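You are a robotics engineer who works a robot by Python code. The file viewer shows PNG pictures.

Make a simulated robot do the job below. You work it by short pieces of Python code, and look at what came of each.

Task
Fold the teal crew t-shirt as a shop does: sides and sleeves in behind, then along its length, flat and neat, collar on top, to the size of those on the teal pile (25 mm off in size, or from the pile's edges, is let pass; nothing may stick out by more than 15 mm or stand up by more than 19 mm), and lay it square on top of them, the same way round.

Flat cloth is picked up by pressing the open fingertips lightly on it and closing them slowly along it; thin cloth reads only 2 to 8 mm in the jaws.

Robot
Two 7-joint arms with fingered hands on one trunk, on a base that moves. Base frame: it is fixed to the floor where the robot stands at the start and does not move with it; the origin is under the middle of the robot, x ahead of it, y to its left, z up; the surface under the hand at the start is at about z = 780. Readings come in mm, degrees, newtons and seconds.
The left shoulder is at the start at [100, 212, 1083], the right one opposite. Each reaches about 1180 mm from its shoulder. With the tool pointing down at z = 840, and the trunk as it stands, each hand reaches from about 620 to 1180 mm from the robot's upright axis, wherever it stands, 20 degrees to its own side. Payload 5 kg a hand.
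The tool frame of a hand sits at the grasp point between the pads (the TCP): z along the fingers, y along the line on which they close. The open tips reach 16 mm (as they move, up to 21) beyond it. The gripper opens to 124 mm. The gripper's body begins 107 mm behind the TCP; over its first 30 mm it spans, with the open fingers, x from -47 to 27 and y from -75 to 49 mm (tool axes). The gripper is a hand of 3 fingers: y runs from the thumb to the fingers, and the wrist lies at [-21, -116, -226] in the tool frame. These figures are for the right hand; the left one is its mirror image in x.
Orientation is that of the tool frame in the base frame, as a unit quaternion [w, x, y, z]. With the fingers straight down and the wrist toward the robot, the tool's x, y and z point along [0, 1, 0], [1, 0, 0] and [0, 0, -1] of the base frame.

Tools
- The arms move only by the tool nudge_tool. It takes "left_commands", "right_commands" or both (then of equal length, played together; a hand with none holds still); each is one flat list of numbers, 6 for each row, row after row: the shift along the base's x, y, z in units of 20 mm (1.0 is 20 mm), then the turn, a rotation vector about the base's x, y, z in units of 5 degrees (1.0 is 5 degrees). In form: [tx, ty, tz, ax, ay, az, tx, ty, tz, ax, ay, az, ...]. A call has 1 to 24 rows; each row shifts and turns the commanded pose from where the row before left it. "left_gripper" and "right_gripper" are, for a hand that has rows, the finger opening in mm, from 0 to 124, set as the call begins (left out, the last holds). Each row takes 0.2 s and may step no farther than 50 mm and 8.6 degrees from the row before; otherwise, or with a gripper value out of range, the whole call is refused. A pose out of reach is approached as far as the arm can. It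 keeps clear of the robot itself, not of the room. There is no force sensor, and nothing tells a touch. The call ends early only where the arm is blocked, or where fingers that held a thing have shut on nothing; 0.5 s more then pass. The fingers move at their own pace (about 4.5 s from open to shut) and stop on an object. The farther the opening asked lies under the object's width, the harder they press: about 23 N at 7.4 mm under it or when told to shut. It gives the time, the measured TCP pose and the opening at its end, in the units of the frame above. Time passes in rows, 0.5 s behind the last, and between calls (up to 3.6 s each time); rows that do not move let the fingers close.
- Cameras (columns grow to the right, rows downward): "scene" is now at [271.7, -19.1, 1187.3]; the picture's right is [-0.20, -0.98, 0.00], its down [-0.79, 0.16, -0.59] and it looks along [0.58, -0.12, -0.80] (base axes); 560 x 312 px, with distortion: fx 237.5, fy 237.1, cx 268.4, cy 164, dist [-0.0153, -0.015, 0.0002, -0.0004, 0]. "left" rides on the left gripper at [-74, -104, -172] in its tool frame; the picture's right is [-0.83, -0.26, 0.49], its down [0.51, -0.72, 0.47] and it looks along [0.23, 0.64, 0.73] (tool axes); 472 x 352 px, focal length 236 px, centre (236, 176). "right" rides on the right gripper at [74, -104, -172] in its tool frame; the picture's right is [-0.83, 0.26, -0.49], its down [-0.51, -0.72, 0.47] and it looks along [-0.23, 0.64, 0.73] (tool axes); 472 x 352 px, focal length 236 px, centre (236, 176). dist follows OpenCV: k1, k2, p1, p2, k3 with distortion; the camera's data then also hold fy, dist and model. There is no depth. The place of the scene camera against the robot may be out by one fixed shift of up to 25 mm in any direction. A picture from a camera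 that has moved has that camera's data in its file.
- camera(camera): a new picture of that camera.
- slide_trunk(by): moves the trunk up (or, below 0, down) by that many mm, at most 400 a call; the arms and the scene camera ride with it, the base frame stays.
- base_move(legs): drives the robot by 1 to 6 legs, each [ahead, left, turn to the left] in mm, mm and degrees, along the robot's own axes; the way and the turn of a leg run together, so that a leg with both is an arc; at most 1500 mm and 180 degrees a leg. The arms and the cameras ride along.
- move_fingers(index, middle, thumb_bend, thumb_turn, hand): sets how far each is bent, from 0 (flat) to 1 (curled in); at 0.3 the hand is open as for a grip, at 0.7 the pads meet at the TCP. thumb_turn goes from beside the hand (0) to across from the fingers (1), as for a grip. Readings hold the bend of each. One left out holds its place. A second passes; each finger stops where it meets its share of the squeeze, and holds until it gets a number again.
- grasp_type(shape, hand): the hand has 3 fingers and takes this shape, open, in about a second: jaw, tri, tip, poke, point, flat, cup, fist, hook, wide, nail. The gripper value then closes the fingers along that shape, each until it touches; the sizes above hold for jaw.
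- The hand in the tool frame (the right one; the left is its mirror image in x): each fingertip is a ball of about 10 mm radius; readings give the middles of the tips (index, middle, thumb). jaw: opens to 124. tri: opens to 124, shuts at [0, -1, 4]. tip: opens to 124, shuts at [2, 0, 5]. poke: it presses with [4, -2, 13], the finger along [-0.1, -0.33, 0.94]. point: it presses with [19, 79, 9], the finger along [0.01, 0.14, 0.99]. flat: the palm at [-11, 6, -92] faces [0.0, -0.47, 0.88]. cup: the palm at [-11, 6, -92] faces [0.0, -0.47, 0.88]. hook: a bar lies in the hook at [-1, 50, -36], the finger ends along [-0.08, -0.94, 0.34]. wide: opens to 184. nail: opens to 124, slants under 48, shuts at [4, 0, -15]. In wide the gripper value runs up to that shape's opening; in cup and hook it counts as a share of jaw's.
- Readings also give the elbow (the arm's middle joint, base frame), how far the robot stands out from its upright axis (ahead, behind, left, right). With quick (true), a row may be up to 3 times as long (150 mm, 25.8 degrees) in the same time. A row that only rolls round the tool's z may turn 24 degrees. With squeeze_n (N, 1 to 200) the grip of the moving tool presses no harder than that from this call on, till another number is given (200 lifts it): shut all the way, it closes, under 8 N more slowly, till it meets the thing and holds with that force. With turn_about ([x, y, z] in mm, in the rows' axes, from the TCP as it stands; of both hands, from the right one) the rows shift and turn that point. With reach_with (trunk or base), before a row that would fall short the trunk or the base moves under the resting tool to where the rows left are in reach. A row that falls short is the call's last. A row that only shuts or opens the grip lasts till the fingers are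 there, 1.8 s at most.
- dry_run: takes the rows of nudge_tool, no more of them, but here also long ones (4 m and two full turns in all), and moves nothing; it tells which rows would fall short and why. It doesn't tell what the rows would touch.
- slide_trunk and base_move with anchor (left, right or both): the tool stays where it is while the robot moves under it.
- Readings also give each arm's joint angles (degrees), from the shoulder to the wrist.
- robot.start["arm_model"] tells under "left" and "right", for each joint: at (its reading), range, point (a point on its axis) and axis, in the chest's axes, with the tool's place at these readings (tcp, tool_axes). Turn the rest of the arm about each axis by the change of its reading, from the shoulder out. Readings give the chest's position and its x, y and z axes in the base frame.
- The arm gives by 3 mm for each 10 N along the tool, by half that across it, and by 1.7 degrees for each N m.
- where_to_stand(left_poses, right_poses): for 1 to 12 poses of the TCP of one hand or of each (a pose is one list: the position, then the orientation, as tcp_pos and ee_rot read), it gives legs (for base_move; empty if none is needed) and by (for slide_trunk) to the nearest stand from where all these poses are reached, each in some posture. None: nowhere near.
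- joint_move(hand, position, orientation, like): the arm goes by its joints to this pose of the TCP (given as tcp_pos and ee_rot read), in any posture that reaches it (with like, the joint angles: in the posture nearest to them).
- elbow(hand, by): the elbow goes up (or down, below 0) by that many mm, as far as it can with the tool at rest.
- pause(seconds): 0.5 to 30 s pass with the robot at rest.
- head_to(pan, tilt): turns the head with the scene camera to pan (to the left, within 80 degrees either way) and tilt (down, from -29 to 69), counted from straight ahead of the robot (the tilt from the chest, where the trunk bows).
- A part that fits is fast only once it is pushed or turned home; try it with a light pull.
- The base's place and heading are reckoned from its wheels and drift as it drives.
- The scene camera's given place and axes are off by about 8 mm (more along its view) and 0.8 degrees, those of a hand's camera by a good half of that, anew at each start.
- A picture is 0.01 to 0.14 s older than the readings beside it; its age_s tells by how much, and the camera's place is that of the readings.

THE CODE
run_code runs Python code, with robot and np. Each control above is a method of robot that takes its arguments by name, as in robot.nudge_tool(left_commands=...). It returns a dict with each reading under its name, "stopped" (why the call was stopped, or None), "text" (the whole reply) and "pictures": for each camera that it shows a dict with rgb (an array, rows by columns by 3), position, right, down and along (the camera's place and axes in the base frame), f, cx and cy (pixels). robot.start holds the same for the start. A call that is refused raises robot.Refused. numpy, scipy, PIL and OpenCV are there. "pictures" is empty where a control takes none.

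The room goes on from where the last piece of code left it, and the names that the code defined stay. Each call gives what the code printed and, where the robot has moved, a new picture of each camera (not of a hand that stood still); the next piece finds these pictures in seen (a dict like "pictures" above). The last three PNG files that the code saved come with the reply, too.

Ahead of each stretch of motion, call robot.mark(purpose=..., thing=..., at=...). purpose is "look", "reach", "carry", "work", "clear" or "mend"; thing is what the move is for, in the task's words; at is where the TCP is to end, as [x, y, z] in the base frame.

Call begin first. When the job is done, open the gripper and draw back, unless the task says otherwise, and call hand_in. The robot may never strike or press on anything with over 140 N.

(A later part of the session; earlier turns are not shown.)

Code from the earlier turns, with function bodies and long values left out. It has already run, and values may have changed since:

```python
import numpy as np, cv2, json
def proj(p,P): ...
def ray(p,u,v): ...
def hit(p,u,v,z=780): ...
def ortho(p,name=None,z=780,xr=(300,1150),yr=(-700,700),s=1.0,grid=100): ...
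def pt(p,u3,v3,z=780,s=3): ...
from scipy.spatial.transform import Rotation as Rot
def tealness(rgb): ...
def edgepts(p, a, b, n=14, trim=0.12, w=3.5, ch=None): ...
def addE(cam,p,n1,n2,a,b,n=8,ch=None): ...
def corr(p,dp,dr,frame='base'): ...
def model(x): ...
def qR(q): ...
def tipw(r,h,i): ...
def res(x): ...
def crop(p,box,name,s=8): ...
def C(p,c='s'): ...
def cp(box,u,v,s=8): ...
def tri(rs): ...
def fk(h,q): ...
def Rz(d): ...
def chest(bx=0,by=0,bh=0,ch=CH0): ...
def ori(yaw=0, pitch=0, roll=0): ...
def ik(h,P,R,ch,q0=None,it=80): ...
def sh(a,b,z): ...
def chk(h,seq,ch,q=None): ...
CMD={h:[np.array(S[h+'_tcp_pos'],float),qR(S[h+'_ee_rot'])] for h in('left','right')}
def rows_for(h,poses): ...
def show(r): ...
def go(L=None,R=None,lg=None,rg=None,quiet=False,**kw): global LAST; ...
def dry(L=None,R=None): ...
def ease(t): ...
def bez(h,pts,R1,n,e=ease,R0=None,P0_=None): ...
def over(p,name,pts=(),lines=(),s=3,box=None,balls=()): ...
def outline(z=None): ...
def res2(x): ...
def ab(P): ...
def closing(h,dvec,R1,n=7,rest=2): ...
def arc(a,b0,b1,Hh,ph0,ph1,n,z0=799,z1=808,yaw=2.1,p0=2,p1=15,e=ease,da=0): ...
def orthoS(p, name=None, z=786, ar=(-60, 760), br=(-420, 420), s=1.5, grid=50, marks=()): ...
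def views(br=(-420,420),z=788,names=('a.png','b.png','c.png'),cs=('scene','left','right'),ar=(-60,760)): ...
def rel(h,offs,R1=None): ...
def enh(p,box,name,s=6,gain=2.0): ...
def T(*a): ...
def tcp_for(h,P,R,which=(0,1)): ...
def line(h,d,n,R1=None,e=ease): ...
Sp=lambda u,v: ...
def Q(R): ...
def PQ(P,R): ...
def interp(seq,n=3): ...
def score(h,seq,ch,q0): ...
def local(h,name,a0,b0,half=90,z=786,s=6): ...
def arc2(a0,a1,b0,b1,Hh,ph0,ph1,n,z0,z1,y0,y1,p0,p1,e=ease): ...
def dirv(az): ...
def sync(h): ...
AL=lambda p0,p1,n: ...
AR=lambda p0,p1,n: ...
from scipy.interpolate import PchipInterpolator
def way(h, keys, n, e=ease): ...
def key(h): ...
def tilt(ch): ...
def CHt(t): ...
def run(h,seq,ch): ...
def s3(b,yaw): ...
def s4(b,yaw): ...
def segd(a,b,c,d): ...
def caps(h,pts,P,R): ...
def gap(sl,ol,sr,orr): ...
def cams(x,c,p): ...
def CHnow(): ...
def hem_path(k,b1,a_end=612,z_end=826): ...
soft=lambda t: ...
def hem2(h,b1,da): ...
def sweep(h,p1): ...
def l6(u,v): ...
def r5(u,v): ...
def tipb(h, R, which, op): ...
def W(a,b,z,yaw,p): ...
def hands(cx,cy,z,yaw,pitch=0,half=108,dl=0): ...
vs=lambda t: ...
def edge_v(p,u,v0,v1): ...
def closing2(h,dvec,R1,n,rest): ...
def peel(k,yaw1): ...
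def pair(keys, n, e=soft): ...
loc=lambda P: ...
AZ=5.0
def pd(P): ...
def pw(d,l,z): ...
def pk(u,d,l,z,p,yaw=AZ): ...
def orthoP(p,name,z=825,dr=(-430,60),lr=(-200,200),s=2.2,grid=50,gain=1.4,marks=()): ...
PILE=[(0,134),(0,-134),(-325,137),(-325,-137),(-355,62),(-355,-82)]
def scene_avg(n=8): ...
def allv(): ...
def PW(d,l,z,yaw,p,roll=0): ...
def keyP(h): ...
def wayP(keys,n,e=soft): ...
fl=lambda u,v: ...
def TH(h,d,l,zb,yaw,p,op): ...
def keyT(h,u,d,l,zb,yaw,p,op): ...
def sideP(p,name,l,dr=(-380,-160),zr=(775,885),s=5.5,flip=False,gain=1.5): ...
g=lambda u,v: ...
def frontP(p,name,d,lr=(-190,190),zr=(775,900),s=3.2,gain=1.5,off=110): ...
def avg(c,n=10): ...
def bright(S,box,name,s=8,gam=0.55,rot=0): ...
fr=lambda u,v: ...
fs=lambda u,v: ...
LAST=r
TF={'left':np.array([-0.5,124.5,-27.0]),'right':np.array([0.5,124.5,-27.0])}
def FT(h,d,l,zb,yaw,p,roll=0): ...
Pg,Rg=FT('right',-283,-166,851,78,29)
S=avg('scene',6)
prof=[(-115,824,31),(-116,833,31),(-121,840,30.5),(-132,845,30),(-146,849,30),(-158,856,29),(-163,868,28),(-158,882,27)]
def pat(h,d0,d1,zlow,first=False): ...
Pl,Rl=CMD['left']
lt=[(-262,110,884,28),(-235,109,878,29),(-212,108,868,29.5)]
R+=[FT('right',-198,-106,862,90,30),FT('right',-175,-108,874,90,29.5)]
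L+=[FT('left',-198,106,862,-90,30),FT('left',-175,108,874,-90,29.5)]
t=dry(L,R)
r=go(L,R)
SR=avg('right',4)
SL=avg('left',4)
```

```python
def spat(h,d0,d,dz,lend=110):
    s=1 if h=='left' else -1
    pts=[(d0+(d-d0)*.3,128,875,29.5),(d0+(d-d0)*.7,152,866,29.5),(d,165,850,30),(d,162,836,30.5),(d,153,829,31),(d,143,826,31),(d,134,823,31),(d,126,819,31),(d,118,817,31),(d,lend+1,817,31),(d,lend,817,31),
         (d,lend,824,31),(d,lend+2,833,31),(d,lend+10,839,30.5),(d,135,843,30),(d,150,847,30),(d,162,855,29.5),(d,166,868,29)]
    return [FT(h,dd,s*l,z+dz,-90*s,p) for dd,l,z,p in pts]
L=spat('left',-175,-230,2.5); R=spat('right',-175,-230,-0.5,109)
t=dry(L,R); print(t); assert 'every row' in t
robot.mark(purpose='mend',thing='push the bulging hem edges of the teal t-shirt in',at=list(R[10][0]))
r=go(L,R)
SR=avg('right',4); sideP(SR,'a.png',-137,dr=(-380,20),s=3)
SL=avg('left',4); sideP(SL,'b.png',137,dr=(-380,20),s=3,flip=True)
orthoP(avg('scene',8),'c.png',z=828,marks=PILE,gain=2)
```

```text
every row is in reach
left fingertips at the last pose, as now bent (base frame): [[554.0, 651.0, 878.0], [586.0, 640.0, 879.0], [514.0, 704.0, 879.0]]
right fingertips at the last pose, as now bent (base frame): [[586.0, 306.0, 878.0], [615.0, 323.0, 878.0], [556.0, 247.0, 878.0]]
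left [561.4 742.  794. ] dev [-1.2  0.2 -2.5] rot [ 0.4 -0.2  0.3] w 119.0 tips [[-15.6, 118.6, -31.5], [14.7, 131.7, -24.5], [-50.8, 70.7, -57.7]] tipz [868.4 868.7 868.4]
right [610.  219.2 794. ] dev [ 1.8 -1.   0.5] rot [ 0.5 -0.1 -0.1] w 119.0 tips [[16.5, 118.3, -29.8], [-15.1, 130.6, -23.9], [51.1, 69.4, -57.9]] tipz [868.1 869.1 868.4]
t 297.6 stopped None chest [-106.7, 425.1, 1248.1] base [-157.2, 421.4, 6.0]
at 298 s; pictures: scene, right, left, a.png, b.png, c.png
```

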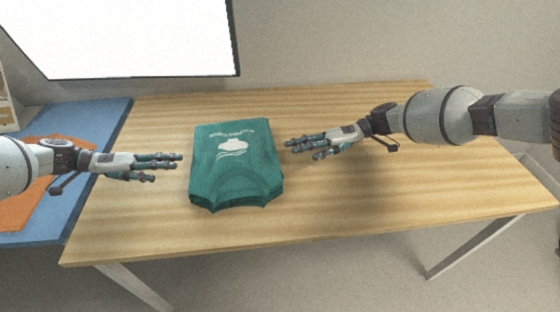

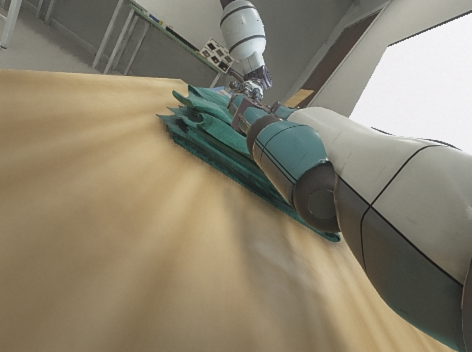

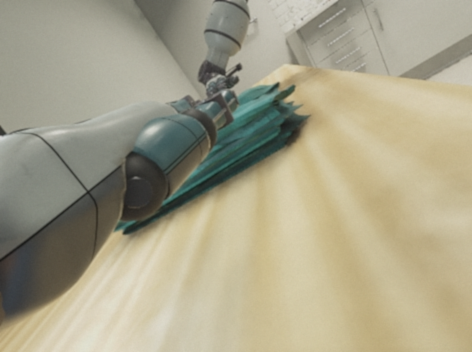

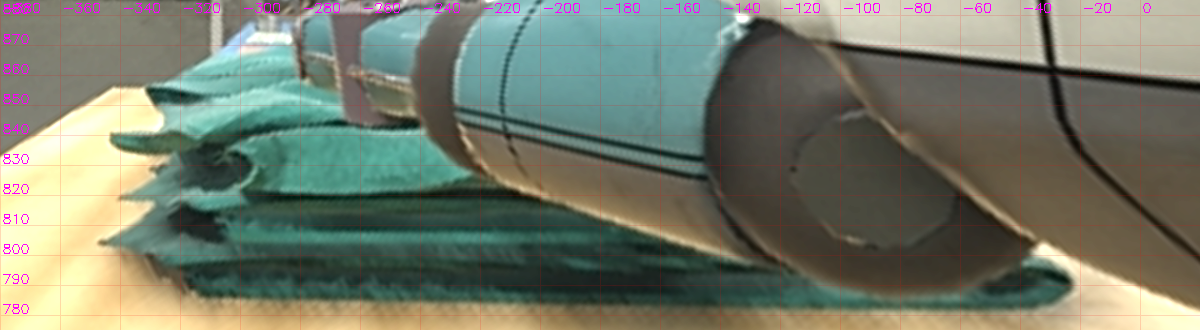

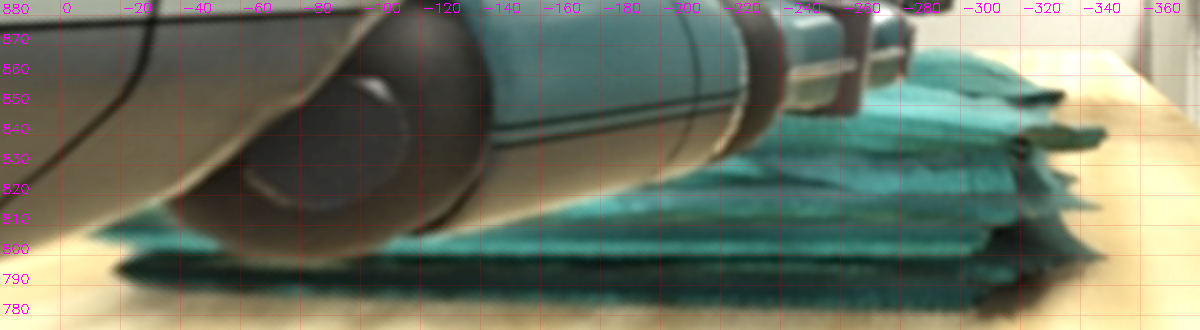

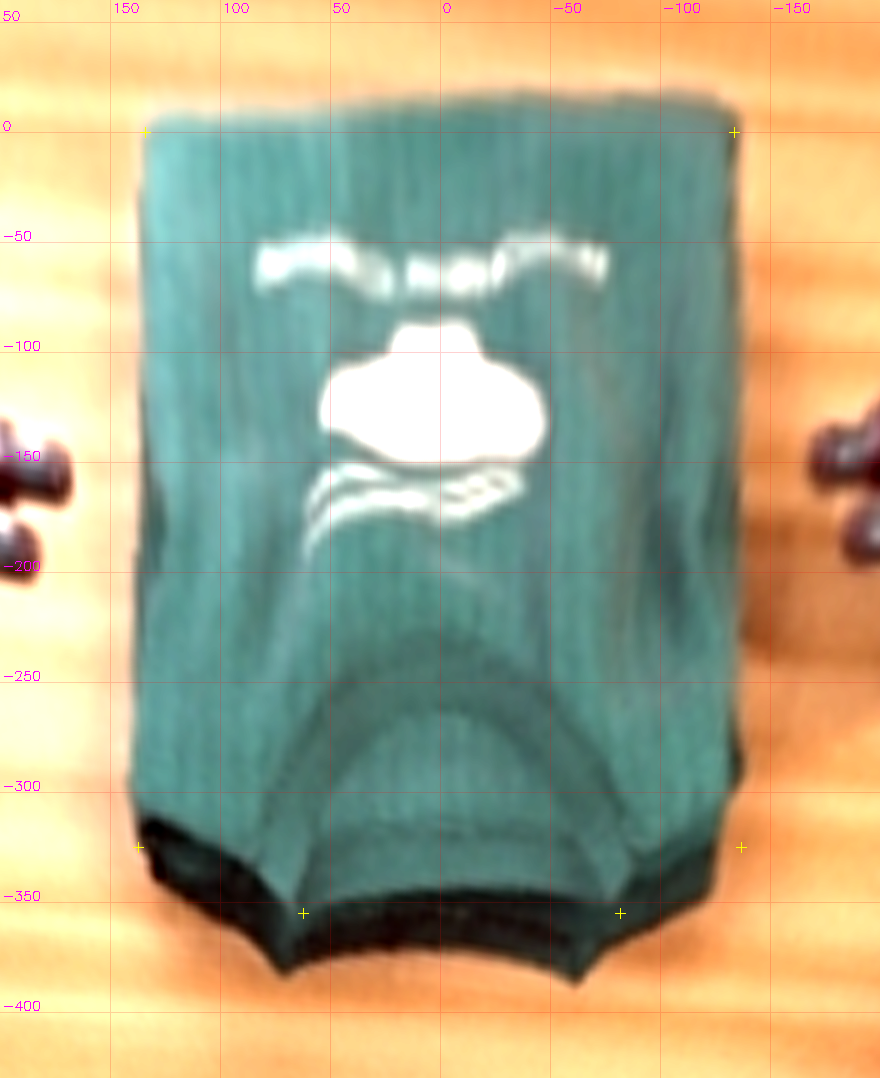

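```python
print(CMD)
S=avg('scene',6);Lc=avg('left',6);Rc=avg('right',6)
from PIL import Image
Image.fromarray(np.clip(S['rgb'],0,255).astype('uint8')).resize((1400,780),Image.BICUBIC).save('/tmp/s.png')
Image.fromarray(np.clip(Lc['rgb'],0,255).astype('uint8')).resize((1180,880),Image.BICUBIC).save('/tmp/l.png')
Image.fromarray(np.clip(Rc['rgb'],0,255).astype('uint8')).resize((1180,880),Image.BICUBIC).save('/tmp/r.png')
```

```text
{'left': [array([562.6, 741.8, 796.5]), array([[ 1. ,  0.1,  0. ],
       [ 0.1, -0.9, -0.5],
       [ 0. ,  0.5, -0.9]])], 'right': [array([608.2, 220.2, 793.5]), array([[-1. , -0.1, -0. ],
       [-0.1,  0.9,  0.5],
       [ 0. ,  0.5, -0.9]])]}
at 298 s; pictures: s.png, l.png, r.png
```

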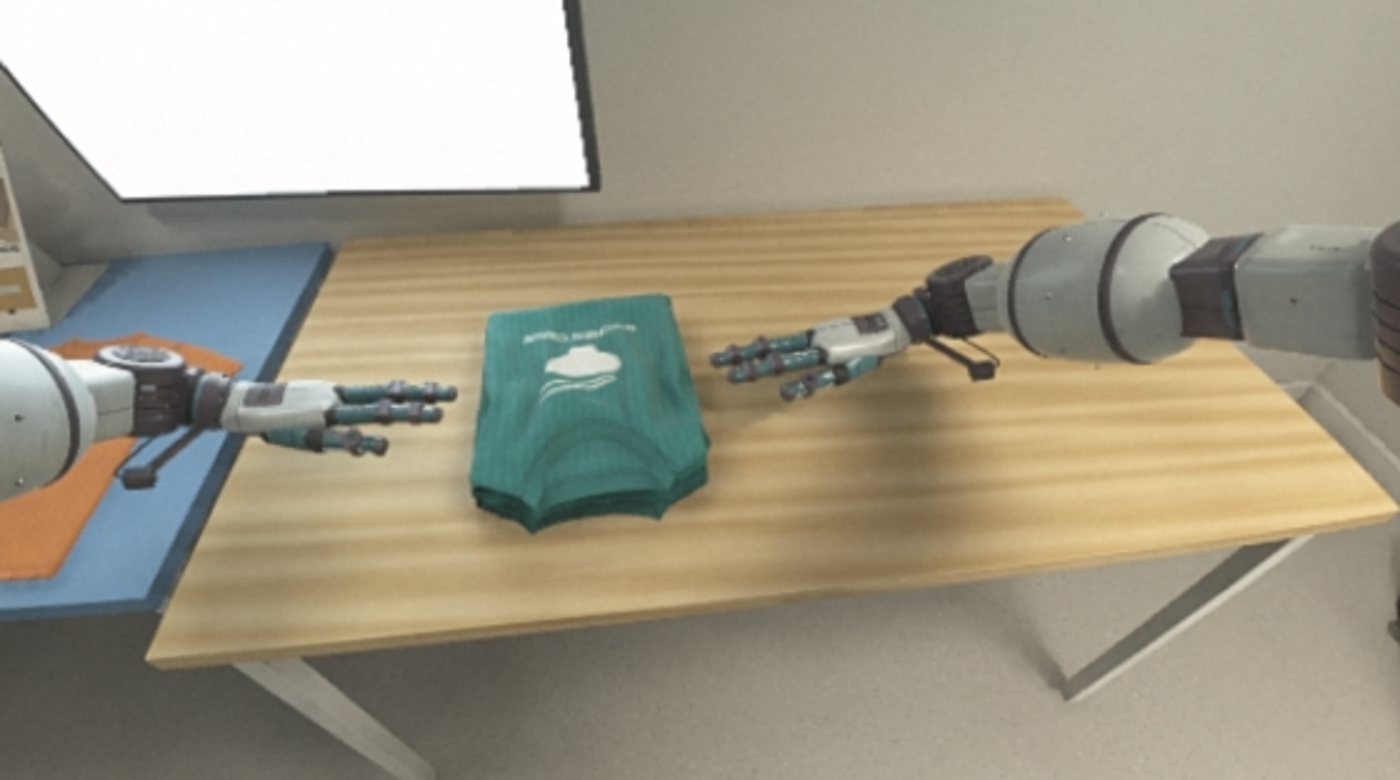

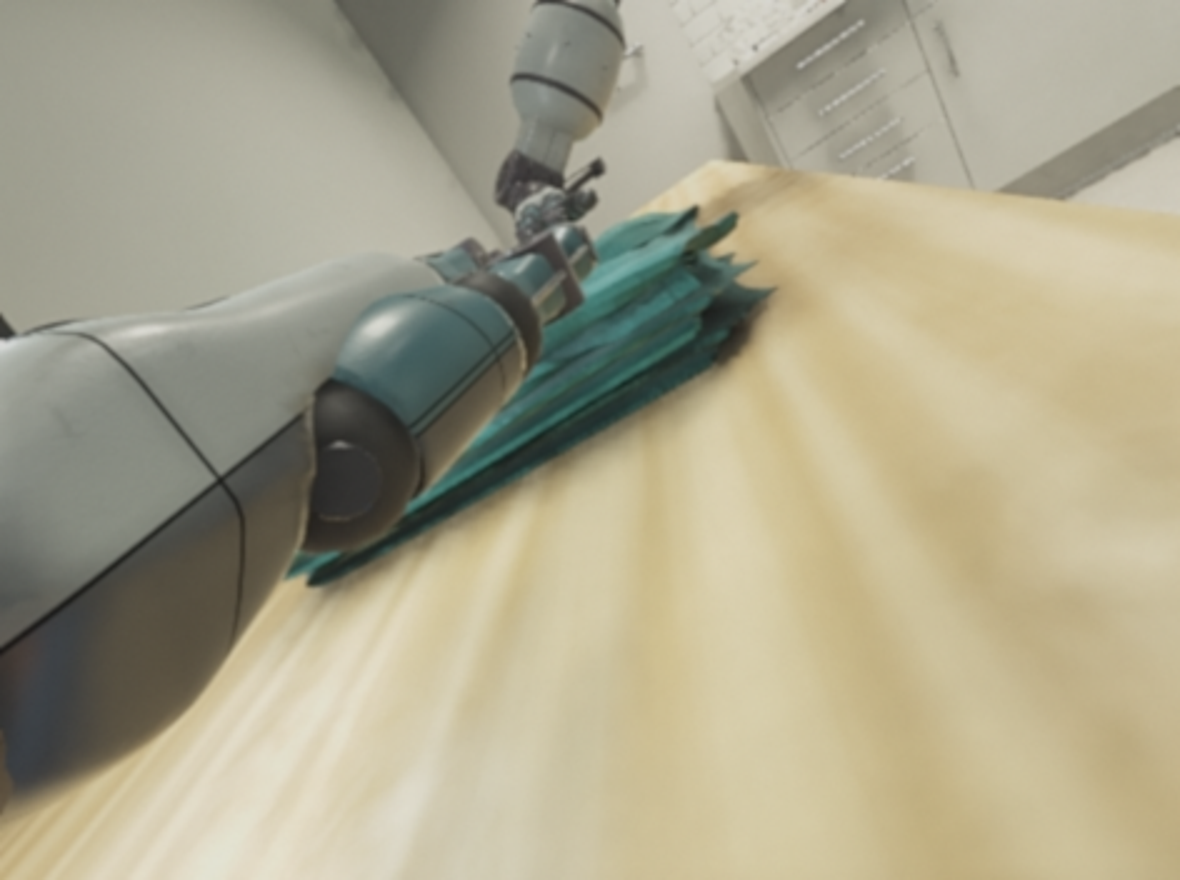

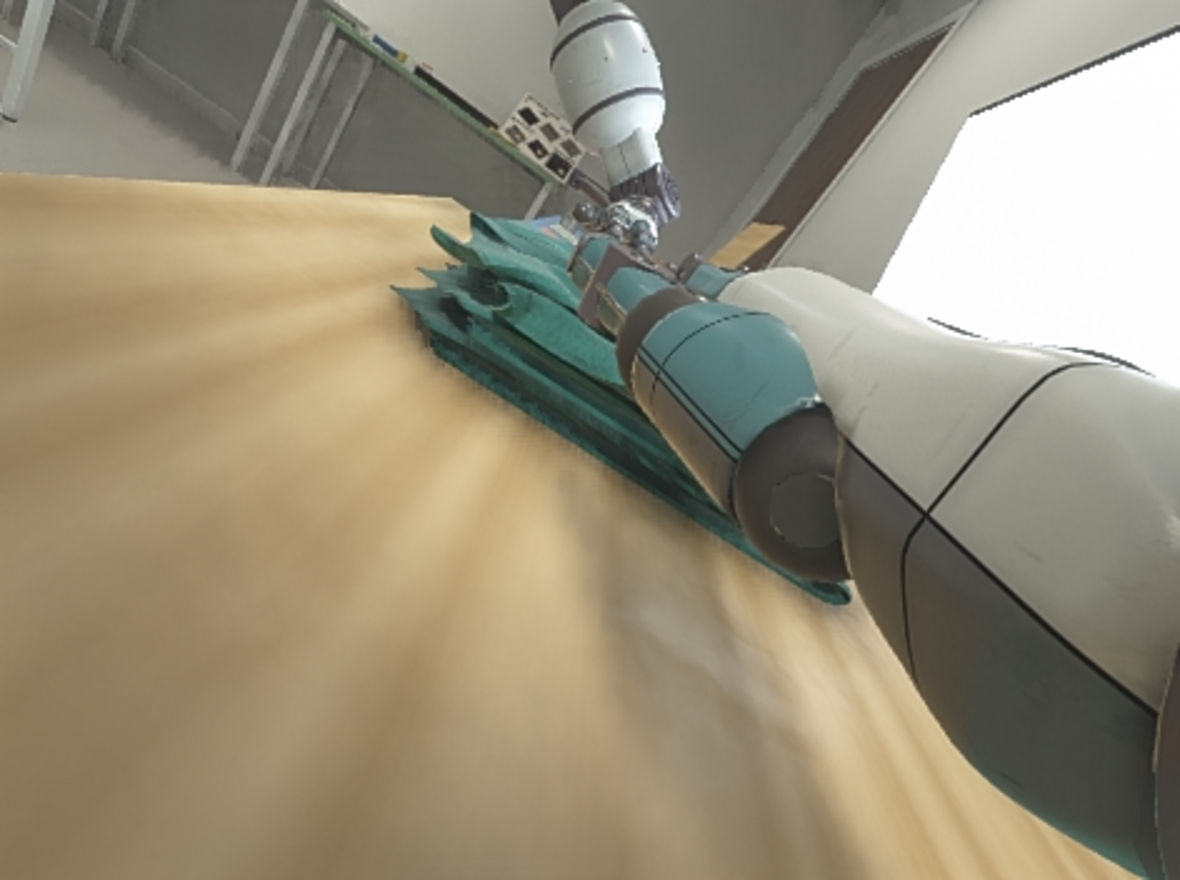

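```python
print(pd(Lc['position']),Lc['position'],pd(Rc['position']),Rc['position'],pd(S['position']),S['position'])
sideP(Lc,'/tmp/a.png',110,dr=(-400,20),zr=(775,895),s=3.4,flip=True)
sideP(Rc,'/tmp/b.png',-110,dr=(-400,20),zr=(775,895),s=3.4)
orthoP(S,'/tmp/c.png',z=835,s=2.4,gain=2.5,marks=PILE)
```

```text
[-305.9  437.1] [471.2 909.7 892.5] [-296.4 -434.1] [556.6  42.7 892.1] [-736.2  -20.6] [  82.4  416.3 1366.8]
at 298 s; pictures: a.png, b.png, c.png
```

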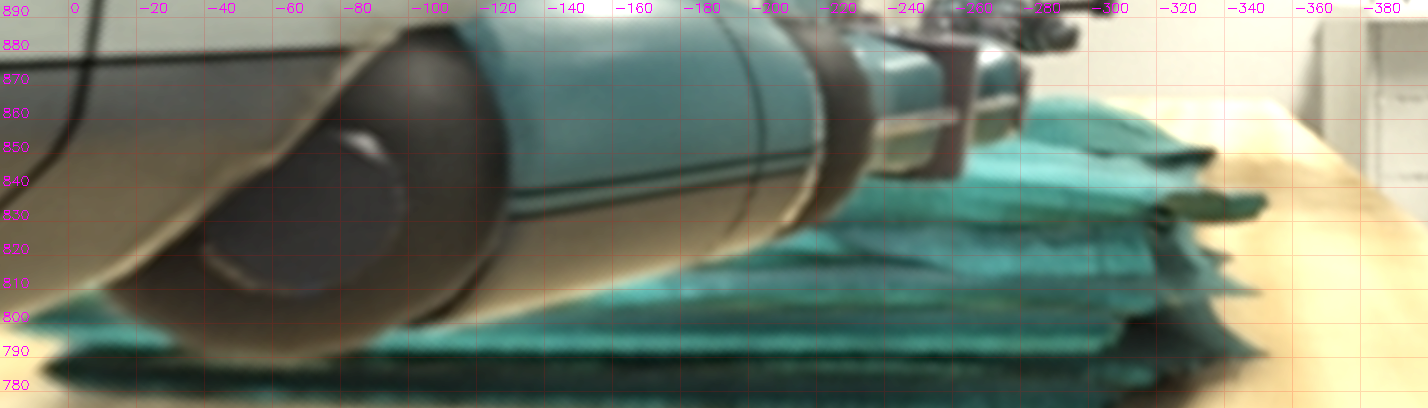

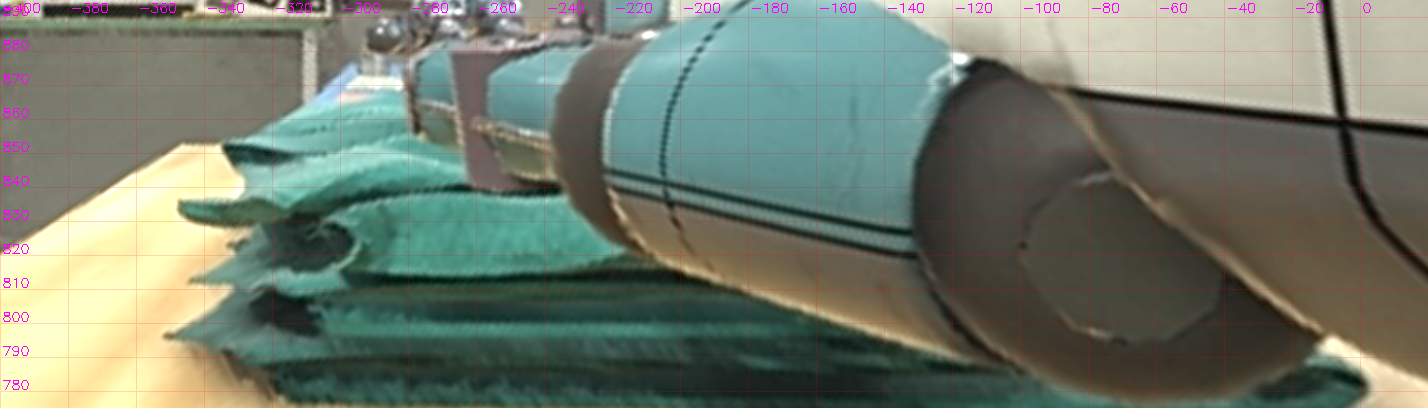

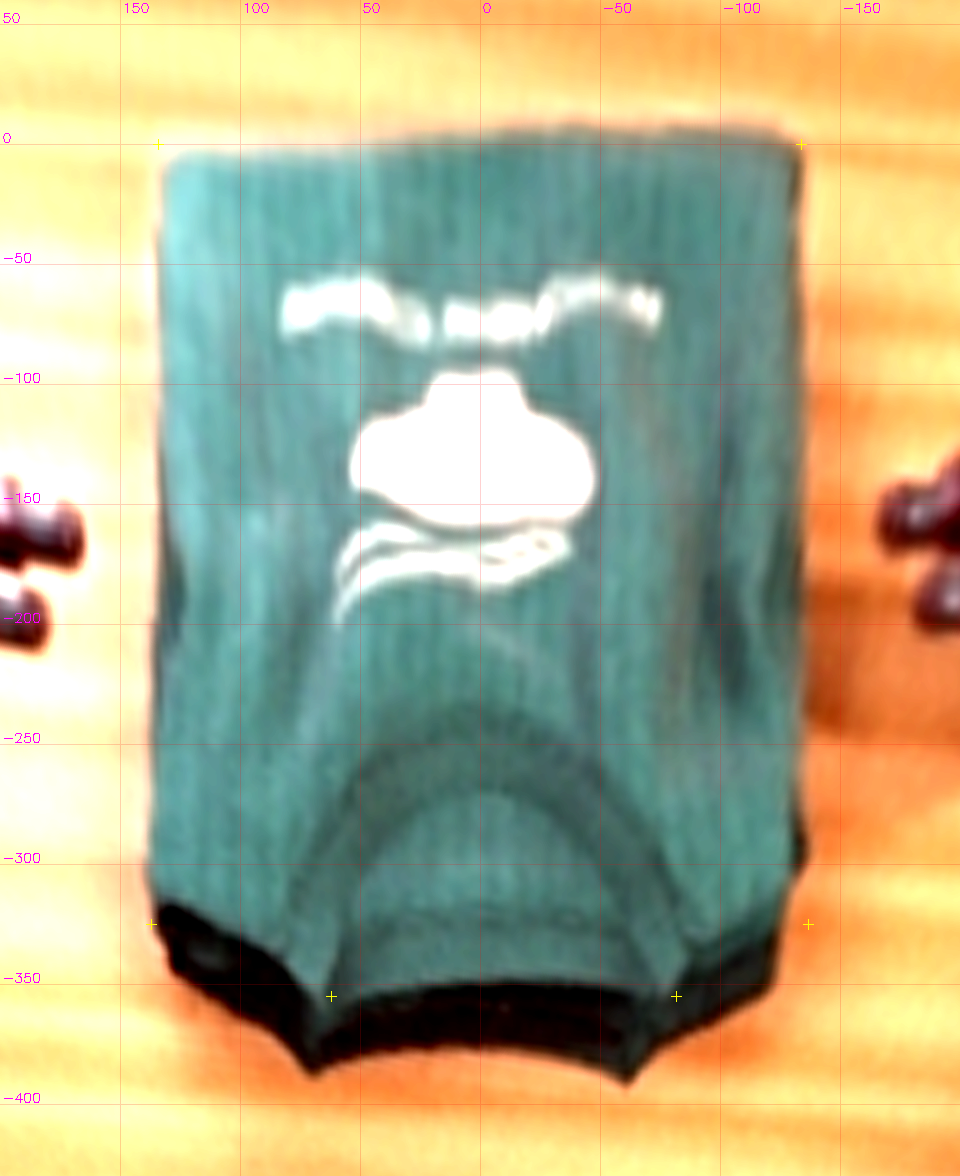

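```python
print(TF)
def path(h,keys,n):
    s=1 if h=='left' else -1
    k=np.array(keys,float); f=PchipInterpolator(k[:,0],k[:,1:]); out=[]
    for i in range(1,n+1):
        d,l,z,yaw,p=f(soft(i/n)); out.append(FT(h,d,s*l,z,-s*yaw,p))
    return out
keys=[[0,-230,166,868,90,29],[.5,-135,162,874,80,28],[1,-40,146,872,70,27]]
Lp=path('left',keys,10);Rp=path('right',keys,10)
print(dry(Lp,Rp))
for h,P in(('left',Lp),('right',Rp)):
    p,Rm=P[-1]; cam=p+Rm@np.array([-74 if h=='left' else 74,-104,-172]); print(h,p,pd(cam),cam[2])
print({k:v for k,v in LAST.items() if k not in('pictures','text')})
```

```text
{'left': array([ -0.5, 124.5, -27. ]), 'right': array([  0.5, 124.5, -27. ])}
every row is in reach
left fingertips at the last pose, as now bent (base frame): [[744.0, 642.0, 881.0], [778.0, 643.0, 880.0], [688.0, 678.0, 883.0]]
right fingertips at the last pose, as now bent (base frame): [[771.0, 347.0, 882.0], [805.0, 353.0, 883.0], [723.0, 303.0, 885.0]]
left [720.2 732.6 801.4] [-201.2  374. ] 907.4591168168268
right [761.8 256.6 801.4] [-201.2 -374. ] 907.4591168168268
{'stopped': None, 't': 297.6, 'left_tcp_pos': [561.4, 742.0, 794.0], 'left_ee_rot': [0.247, 0.968, 0.044, 0.013], 'left_grip_width': 119.0, 'left_shape': 'flat', 'left_bend': [0.0, 0.0, 0.32, 0.0], 'left_fingertips': [[-15.6, 118.6, -31.5], [14.7, 131.7, -24.5], [-50.8, 70.7, -57.7]], 'left_joint angles': [110.7, 47.1, -120.8, 67.9, -1.3, 62.1, 62.1], 'left_elbow': [197.2, 1001.0, 1180.9], 'right_tcp_pos': [610.0, 219.2, 794.0], 'right_ee_rot': [-0.01, -0.042, 0.966, 0.254], 'right_grip_width': 119.0, 'right_shape': 'flat', 'right_bend': [0.0, 0.0, 0.7, 0.0], 'right_fingertips': [[16.5, 118.3, -29.8], [-15.1, 130.6, -23.9], [51.1, 69.4, -57.9]], 'right_joint angles': [110.7, 49.3, -121.6, 67.3, 0.1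, 63.7, 60.8], 'right_elbow': [296.2, -91.0, 1182.2], "left joints allow a turn about the tool's z of": [360.0, -270.0], "right joints allow a turn about the tool's z of": [270.0, -360.0], 'trunk travel left (down, up)': [-434.0, 130.0], 'robot x, y, heading': [-157.2, 421.4, 6.0], 'stands out': [840.0, 260.0, 630.0, 650.0], 'chest position': [-106.7, 425.1, 1248.1], 'chest axes': [[0.8845, 0.0914, -0.4576], [-0.1027, 0.9947, 0.0], [0.4551, 0.047, 0.8892]], 'head pan, tilt': [-10.0, 46.0]}
at 298 s; pictures: scene
```

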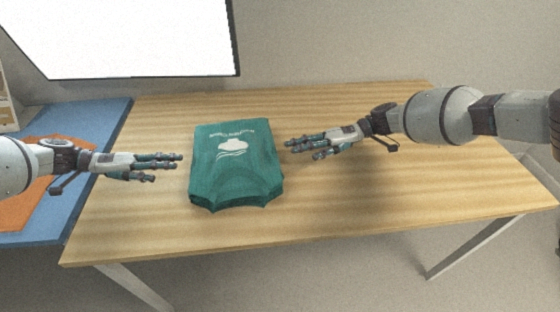

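```python
robot.mark(purpose='reach',thing='fold corners of the teal t-shirt',at=[float(x) for x in Rp[-1][0]])
r=go(Lp,Rp)
S=avg('scene',6);Lc=avg('left',8);Rc=avg('right',8)
print(pd(Lc['position']),Lc['position'],pd(Rc['position']),Rc['position'])
sideP(Lc,'/tmp/a.png',0,dr=(-400,40),zr=(765,905),s=3.3,flip=True)
sideP(Rc,'/tmp/b.png',0,dr=(-400,40),zr=(765,905),s=3.3)
```

```text
left [719.  732.4 799.4] dev [-1.2 -0.2 -2. ] rot [0.4 0.3 0.1] w 119.0 tips [[-15.6, 118.6, -31.5], [14.7, 131.7, -24.5], [-50.8, 70.7, -57.7]] tipz [870.6 870.1 872.7]
right [762.6 255.2 801.7] dev [ 0.8 -1.4  0.3] rot [ 0.1 -0.3 -0.1] w 119.0 tips [[16.5, 118.3, -29.8], [-15.1, 130.6, -23.9], [51.1, 69.4, -57.9]] tipz [872.2 872.7 874.7]
t 300.1 stopped None chest [-107.5, 424.7, 1249.7] base [-157.2, 421.4, 6.0]
[-202.8  374.1] [579.4 856.  904.7] [-194.6 -374.1] [652.7 111.4 906.4]
at 300 s; pictures: scene, right, left, a.png, b.png
```

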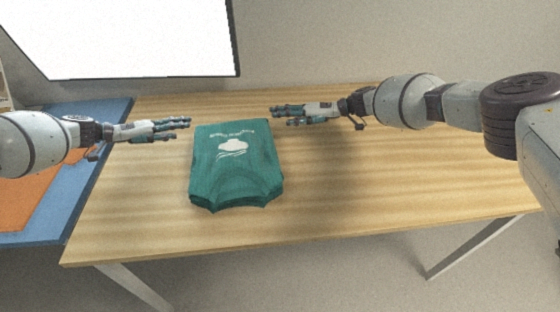

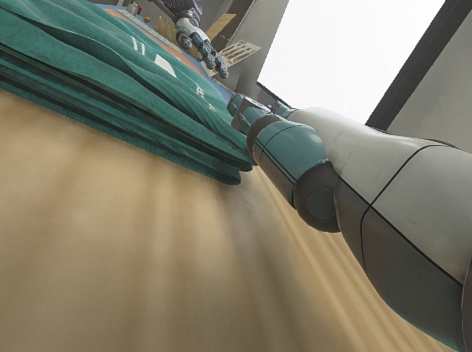

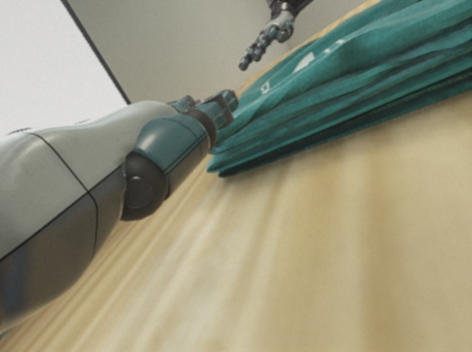

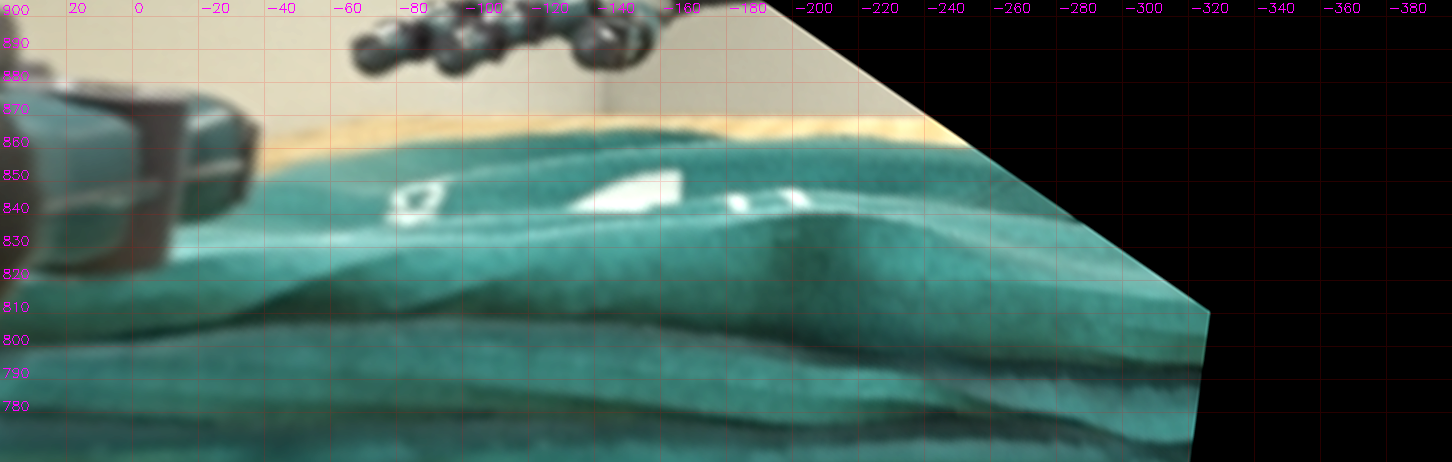

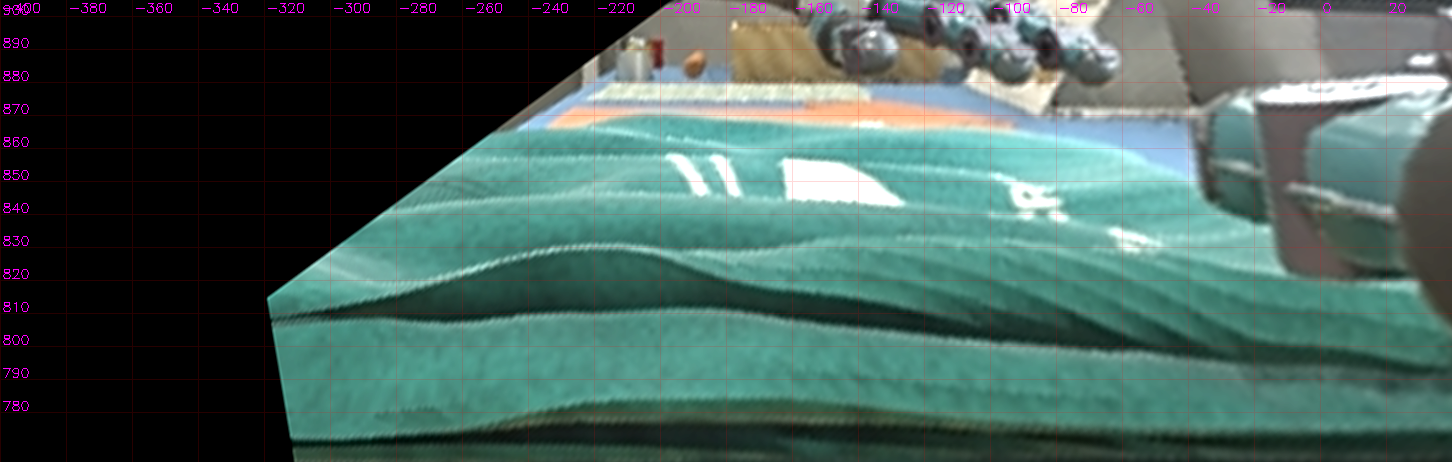

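```python
DZ={'left':2.5,'right':-0.5}
def rowsFT(h,pts,dz=None):
    s=1 if h=='left' else -1; dz=DZ[h] if dz is None else dz
    return [FT(h,d,s*l,z+dz,-s*yaw,p) for d,l,z,yaw,p in pts]
pts=[(-52,137,874,73,27),(-72,122,875,78,27.5),(-90,108,871,83,28.5),(-98,103,860,86,29.5),(-100,102,846,87,30),(-100,101,832,87,30.5),(-100,100,822,87,30.5),(-100,100,819,87,30.5),(-100,100,821,87,30.5),(-100,101,840,87,30),(-104,103,860,86,28),(-115,104,876,83,25)]
Lp=rowsFT('left',pts);Rp=rowsFT('right',pts)
t=dry(Lp,Rp); print(t)
assert 'every row' in t
robot.mark(purpose='work',thing='pat the edges of the teal t-shirt flat',at=[float(x) for x in Rp[7][0]])
r=go(Lp,Rp)
S=avg('scene',6);Lc=avg('left',8);Rc=avg('right',8)
print(pd(Lc['position']),Lc['position'],pd(Rc['position']),Rc['position'])
sideP(Lc,'/tmp/a.png',0,dr=(-400,40),zr=(765,905),s=3.3,flip=True)
sideP(Rc,'/tmp/b.png',0,dr=(-400,40),zr=(765,905),s=3.3)
orthoP(S,'/tmp/c.png',z=835,s=2.2,gain=2.2,marks=PILE)
```

```text
every row is in reach
left fingertips at the last pose, as now bent (base frame): [[673.0, 597.0, 887.0], [706.0, 590.0, 886.0], [627.0, 645.0, 891.0]]
right fingertips at the last pose, as now bent (base frame): [[694.0, 379.0, 886.0], [725.0, 392.0, 886.0], [657.0, 325.0, 891.0]]
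left [668.1 694.1 810.6] dev [-1.7  0.2 -0.8] rot [ 0.3 -0.  -0.1] w 0.0 tips [[-15.7, 119.7, -29.8], [14.7, 131.7, -24.5], [-50.8, 70.7, -57.7]] tipz [877.8 878.  882.5]
right [705.8 284.5 809.6] dev [ 0.3 -1.5  1.2] rot [ 0.3 -0.1  0.1] w 0.0 tips [[16.2, 112.8, -22.7], [-15.1, 130.6, -23.9], [51.1, 69.4, -57.9]] tipz [868.3 877.  881.6]
t 303.8 stopped None chest [-107.1, 425.0, 1248.3] base [-157.2, 421.4, 6.0]
[-222.7  362.9] [560.5 843.1 921. ] [-214.4 -360.7] [631.9 123.  919.9]
at 304 s; pictures: scene, right, left, a.png, b.png, c.png
```

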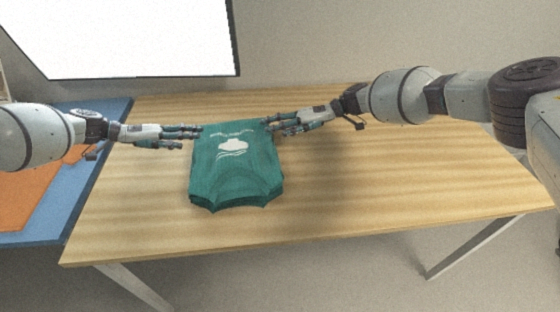

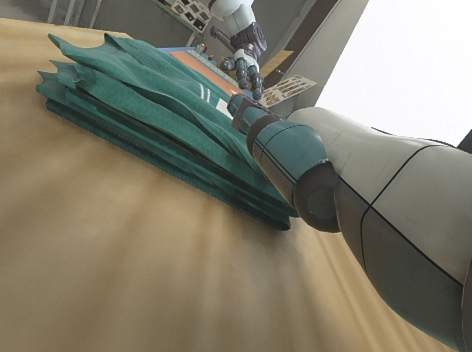

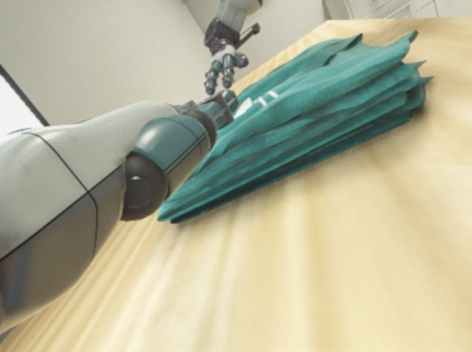

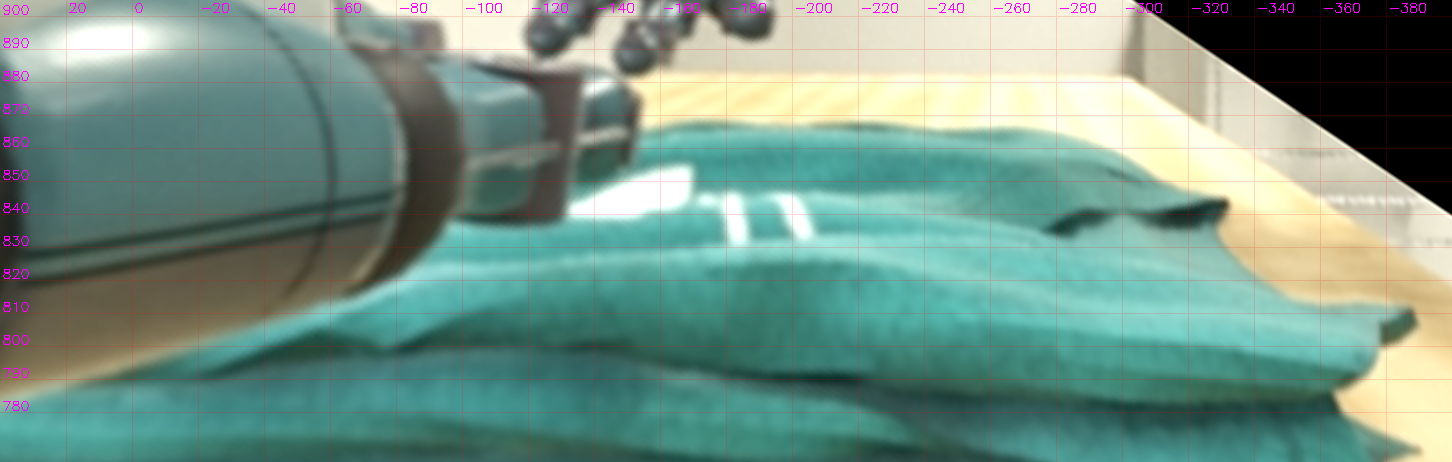

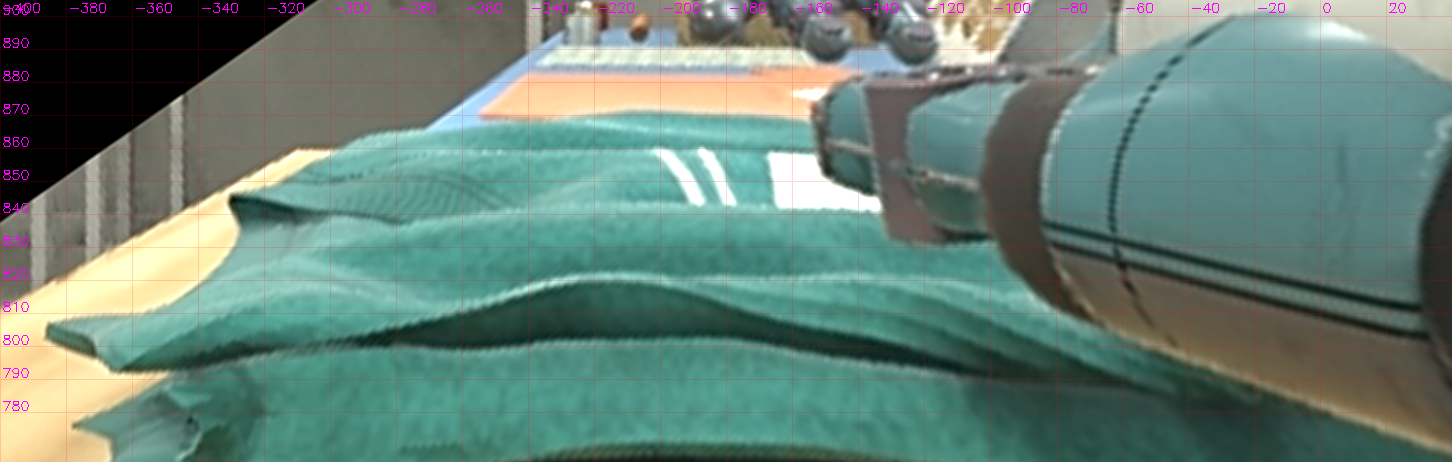

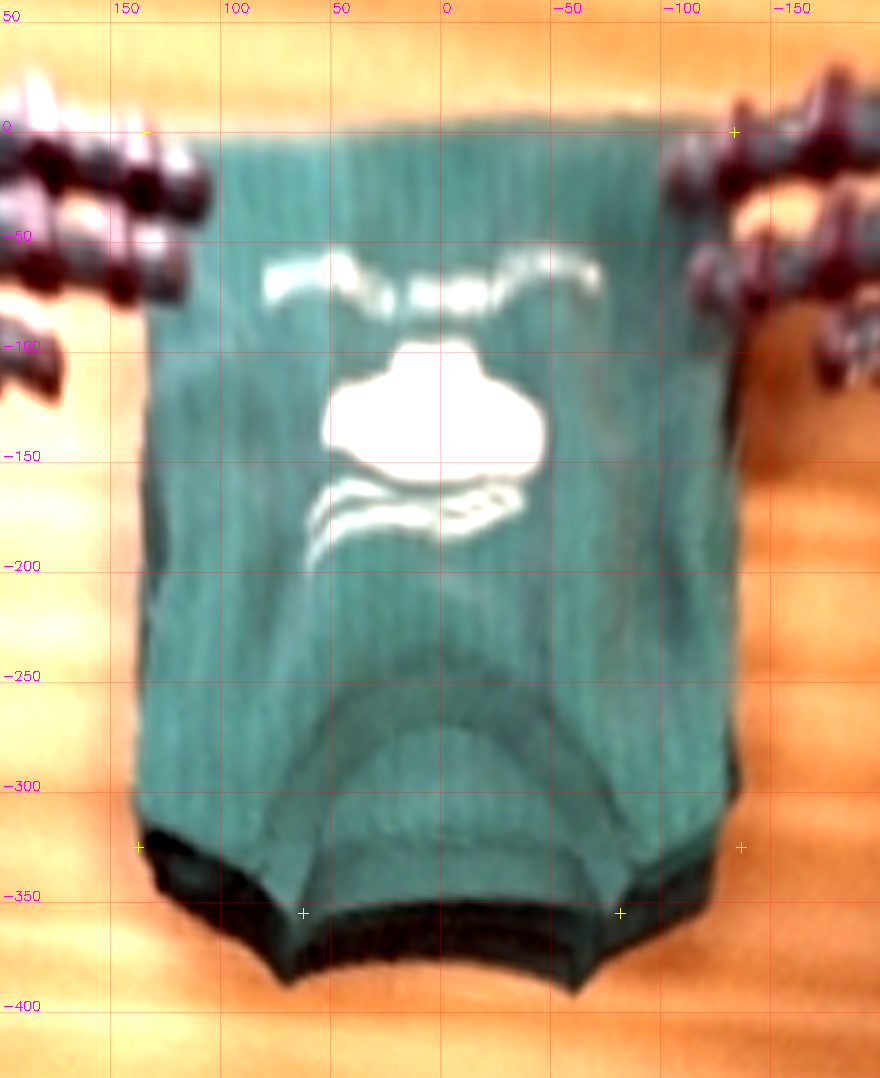

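```python
print(LAST['text'])
q=robot.camera(camera='right'); print(q['text'])
```

```text
t: 303.8
left_tcp_pos: [668.1, 694.1, 810.6]
left_ee_rot: [0.213, 0.971, 0.101, 0.023]
left_grip_width: 0.0
left_shape: flat
left_bend: [0.0, 0.0, 0.32, 0.0]
left_fingertips: [[-15.7, 119.7, -29.8], [14.7, 131.7, -24.5], [-50.8, 70.7, -57.7]]
left_joint angles: [112.0, 35.8, -121.6, 56.0, 1.4, 57.7, 69.6]
left_elbow: [263.0, 932.0, 1182.9]
right_tcp_pos: [705.8, 284.5, 809.6]
right_ee_rot: [0.004, 0.016, 0.976, 0.219]
right_grip_width: 0.0
right_shape: flat
right_bend: [0.03, 0.0, 0.7, 0.0]
right_fingertips: [[16.2, 112.8, -22.7], [-15.1, 130.6, -23.9], [51.1, 69.4, -57.9]]
right_joint angles: [111.9, 38.5, -121.8, 56.3, 2.2, 58.4, 68.5]
right_elbow: [348.0, -16.1, 1184.1]
left joints allow a turn about the tool's z of: [360.0, -260.0]
right joints allow a turn about the tool's z of: [260.0, -360.0]
trunk travel left (down, up): [-434.0, 130.0]
robot x, y, heading: [-157.2, 421.4, 6.0]
stands out: [910.0, 260.0, 560.0, 580.0]
chest position: [-107.1, 425.0, 1248.3]
chest axes: [[0.8846, 0.0914, -0.4572], [-0.1027, 0.9947, 0.0], [0.4548, 0.047, 0.8893]]
head pan, tilt: [-10.0, 46.0]
taken
at 304 s; pictures: none, as the robot has not moved
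```

```python
pts=[(-132,88,880,82,22),(-160,60,880,81,18),(-183,38,874,80,15),(-192,29,861,80,14),(-193,28,847,80,14),(-193,30,838,80,14),(-193,38,834,80,14),(-193,50,833,81,14.5),(-193,62,833,82,15.5),(-193,74,834,83,17),(-193,86,835,84,19),(-193,97,836,85,21),(-193,106,837,86,23),(-193,112,841,86,24),(-193,116,853,86,25),(-190,122,872,84,25.5),(-180,130,884,80,26)]
Lp=rowsFT('left',pts);Rp=rowsFT('right',pts)
print(dry(Lp,Rp)); t=dry(Lp[:6],Rp[:6]); print(t)
print(dry([tuple(CMD['left'])],[tuple(CMD['right'])]))
Lc=avg('left',4); sideP(Lc,'/tmp/a.png',-104,dr=(-260,-40),zr=(840,930),s=5,flip=True)
```

```text
every row is in reach
left fingertips at the last pose, as now bent (base frame): [[606.0, 616.0, 894.0], [640.0, 611.0, 894.0], [558.0, 662.0, 898.0]]
right fingertips at the last pose, as now bent (base frame): [[631.0, 347.0, 885.0], [663.0, 360.0, 894.0], [592.0, 296.0, 897.0]]
every row is in reach
left fingertips at the last pose, as now bent (base frame): [[602.0, 515.0, 850.0], [635.0, 511.0, 847.0], [554.0, 559.0, 865.0]]
right fingertips at the last pose, as now bent (base frame): [[609.0, 444.0, 841.0], [642.0, 458.0, 847.0], [570.0, 397.0, 864.0]]
every row is in reach
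left fingertips at the last pose, as now bent (base frame): [[673.0, 597.0, 887.0], [706.0, 590.0, 886.0], [627.0, 645.0, 891.0]]
right fingertips at the last pose, as now bent (base frame): [[694.0, 377.0, 877.0], [725.0, 392.0, 886.0], [657.0, 325.0, 891.0]]
at 304 s; pictures: scene, a.png
```

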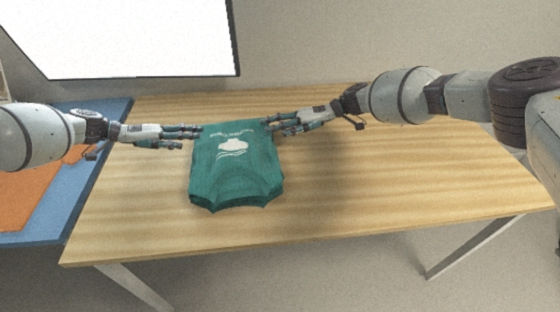

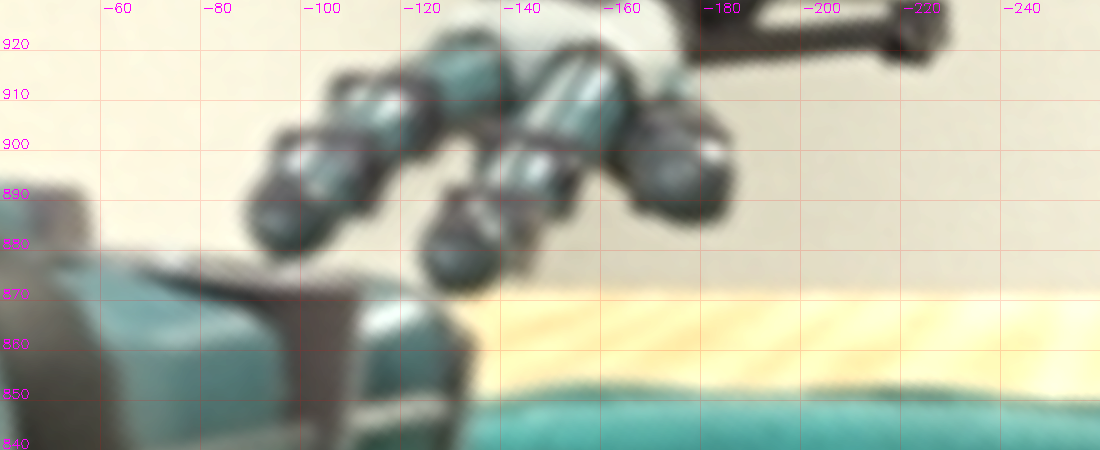

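```python
robot.mark(purpose='mend',thing='straighten the finger for smoothing the teal t-shirt',at=[float(x) for x in CMD['right'][0]])
r=robot.move_fingers(index=0.0,hand='right'); LAST=r; show(r); print(r['right_bend'],r['right_shape'])
```

```text
left [667.9 694.  810.5] dev [-1.9  0.1 -0.9] rot [ 0.3 -0.  -0.1] w 0.0 tips [[-15.7, 119.7, -29.8], [14.7, 131.7, -24.5], [-50.8, 70.7, -57.7]] tipz [877.7 877.9 882.4]
right [706.4 284.8 808.2] dev [ 0.9 -1.2 -0.2] rot [0.3 0.1 0.1] w 52.3 tips [[16.9, 120.4, -32.7], [-15.1, 130.6, -23.9], [51.1, 69.4, -57.9]] tipz [879.2 875.6 880.3]
t 305.5 stopped None chest [-107.3, 425.0, 1248.3] base [-157.2, 421.4, 6.0]
[0.0, 0.0, 0.7, 0.0] fingers
at 305 s; pictures: scene, right
```

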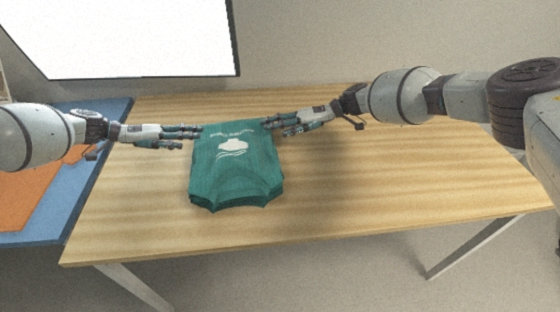

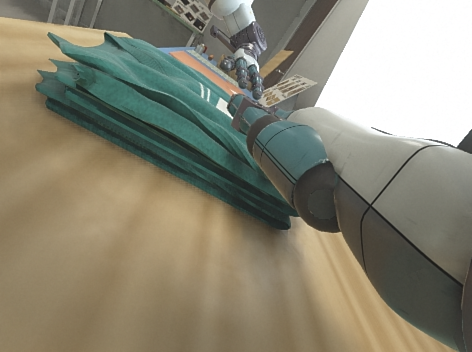

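```python
t=dry(Lp[:10],Rp[:10]); assert 'every row' in t
robot.mark(purpose='work',thing='smooth the top of the teal t-shirt',at=[float(x) for x in Rp[12][0]])
r=go(Lp[:10],Rp[:10])
S=avg('scene',6);Lc=avg('left',6);Rc=avg('right',6)
orthoP(S,'/tmp/c.png',z=835,s=2.2,gain=2.2,marks=PILE)
```

```text
left [591.9 665.9 782.2] dev [-0.8 -0.8 -2.1] rot [0.1 0.3 0. ] w 119.0 tips [[-15.9, 119.3, -31.5], [14.7, 131.7, -24.5], [-50.8, 70.7, -57.7]] tipz [837.  833.8 848.2]
right [625.9 297.9 781.3] dev [ 1.1 -1.4  0. ] rot [ 0.4 -0.2 -0.1] w 52.1 tips [[17.2, 121.1, -32.5], [-15.1, 130.6, -23.9], [51.1, 69.4, -57.9]] tipz [838.4 833.2 847.2]
t 308.6 stopped None chest [-107.8, 424.8, 1249.2] base [-157.2, 421.4, 6.0]
at 309 s; pictures: scene, right, left, c.png
```

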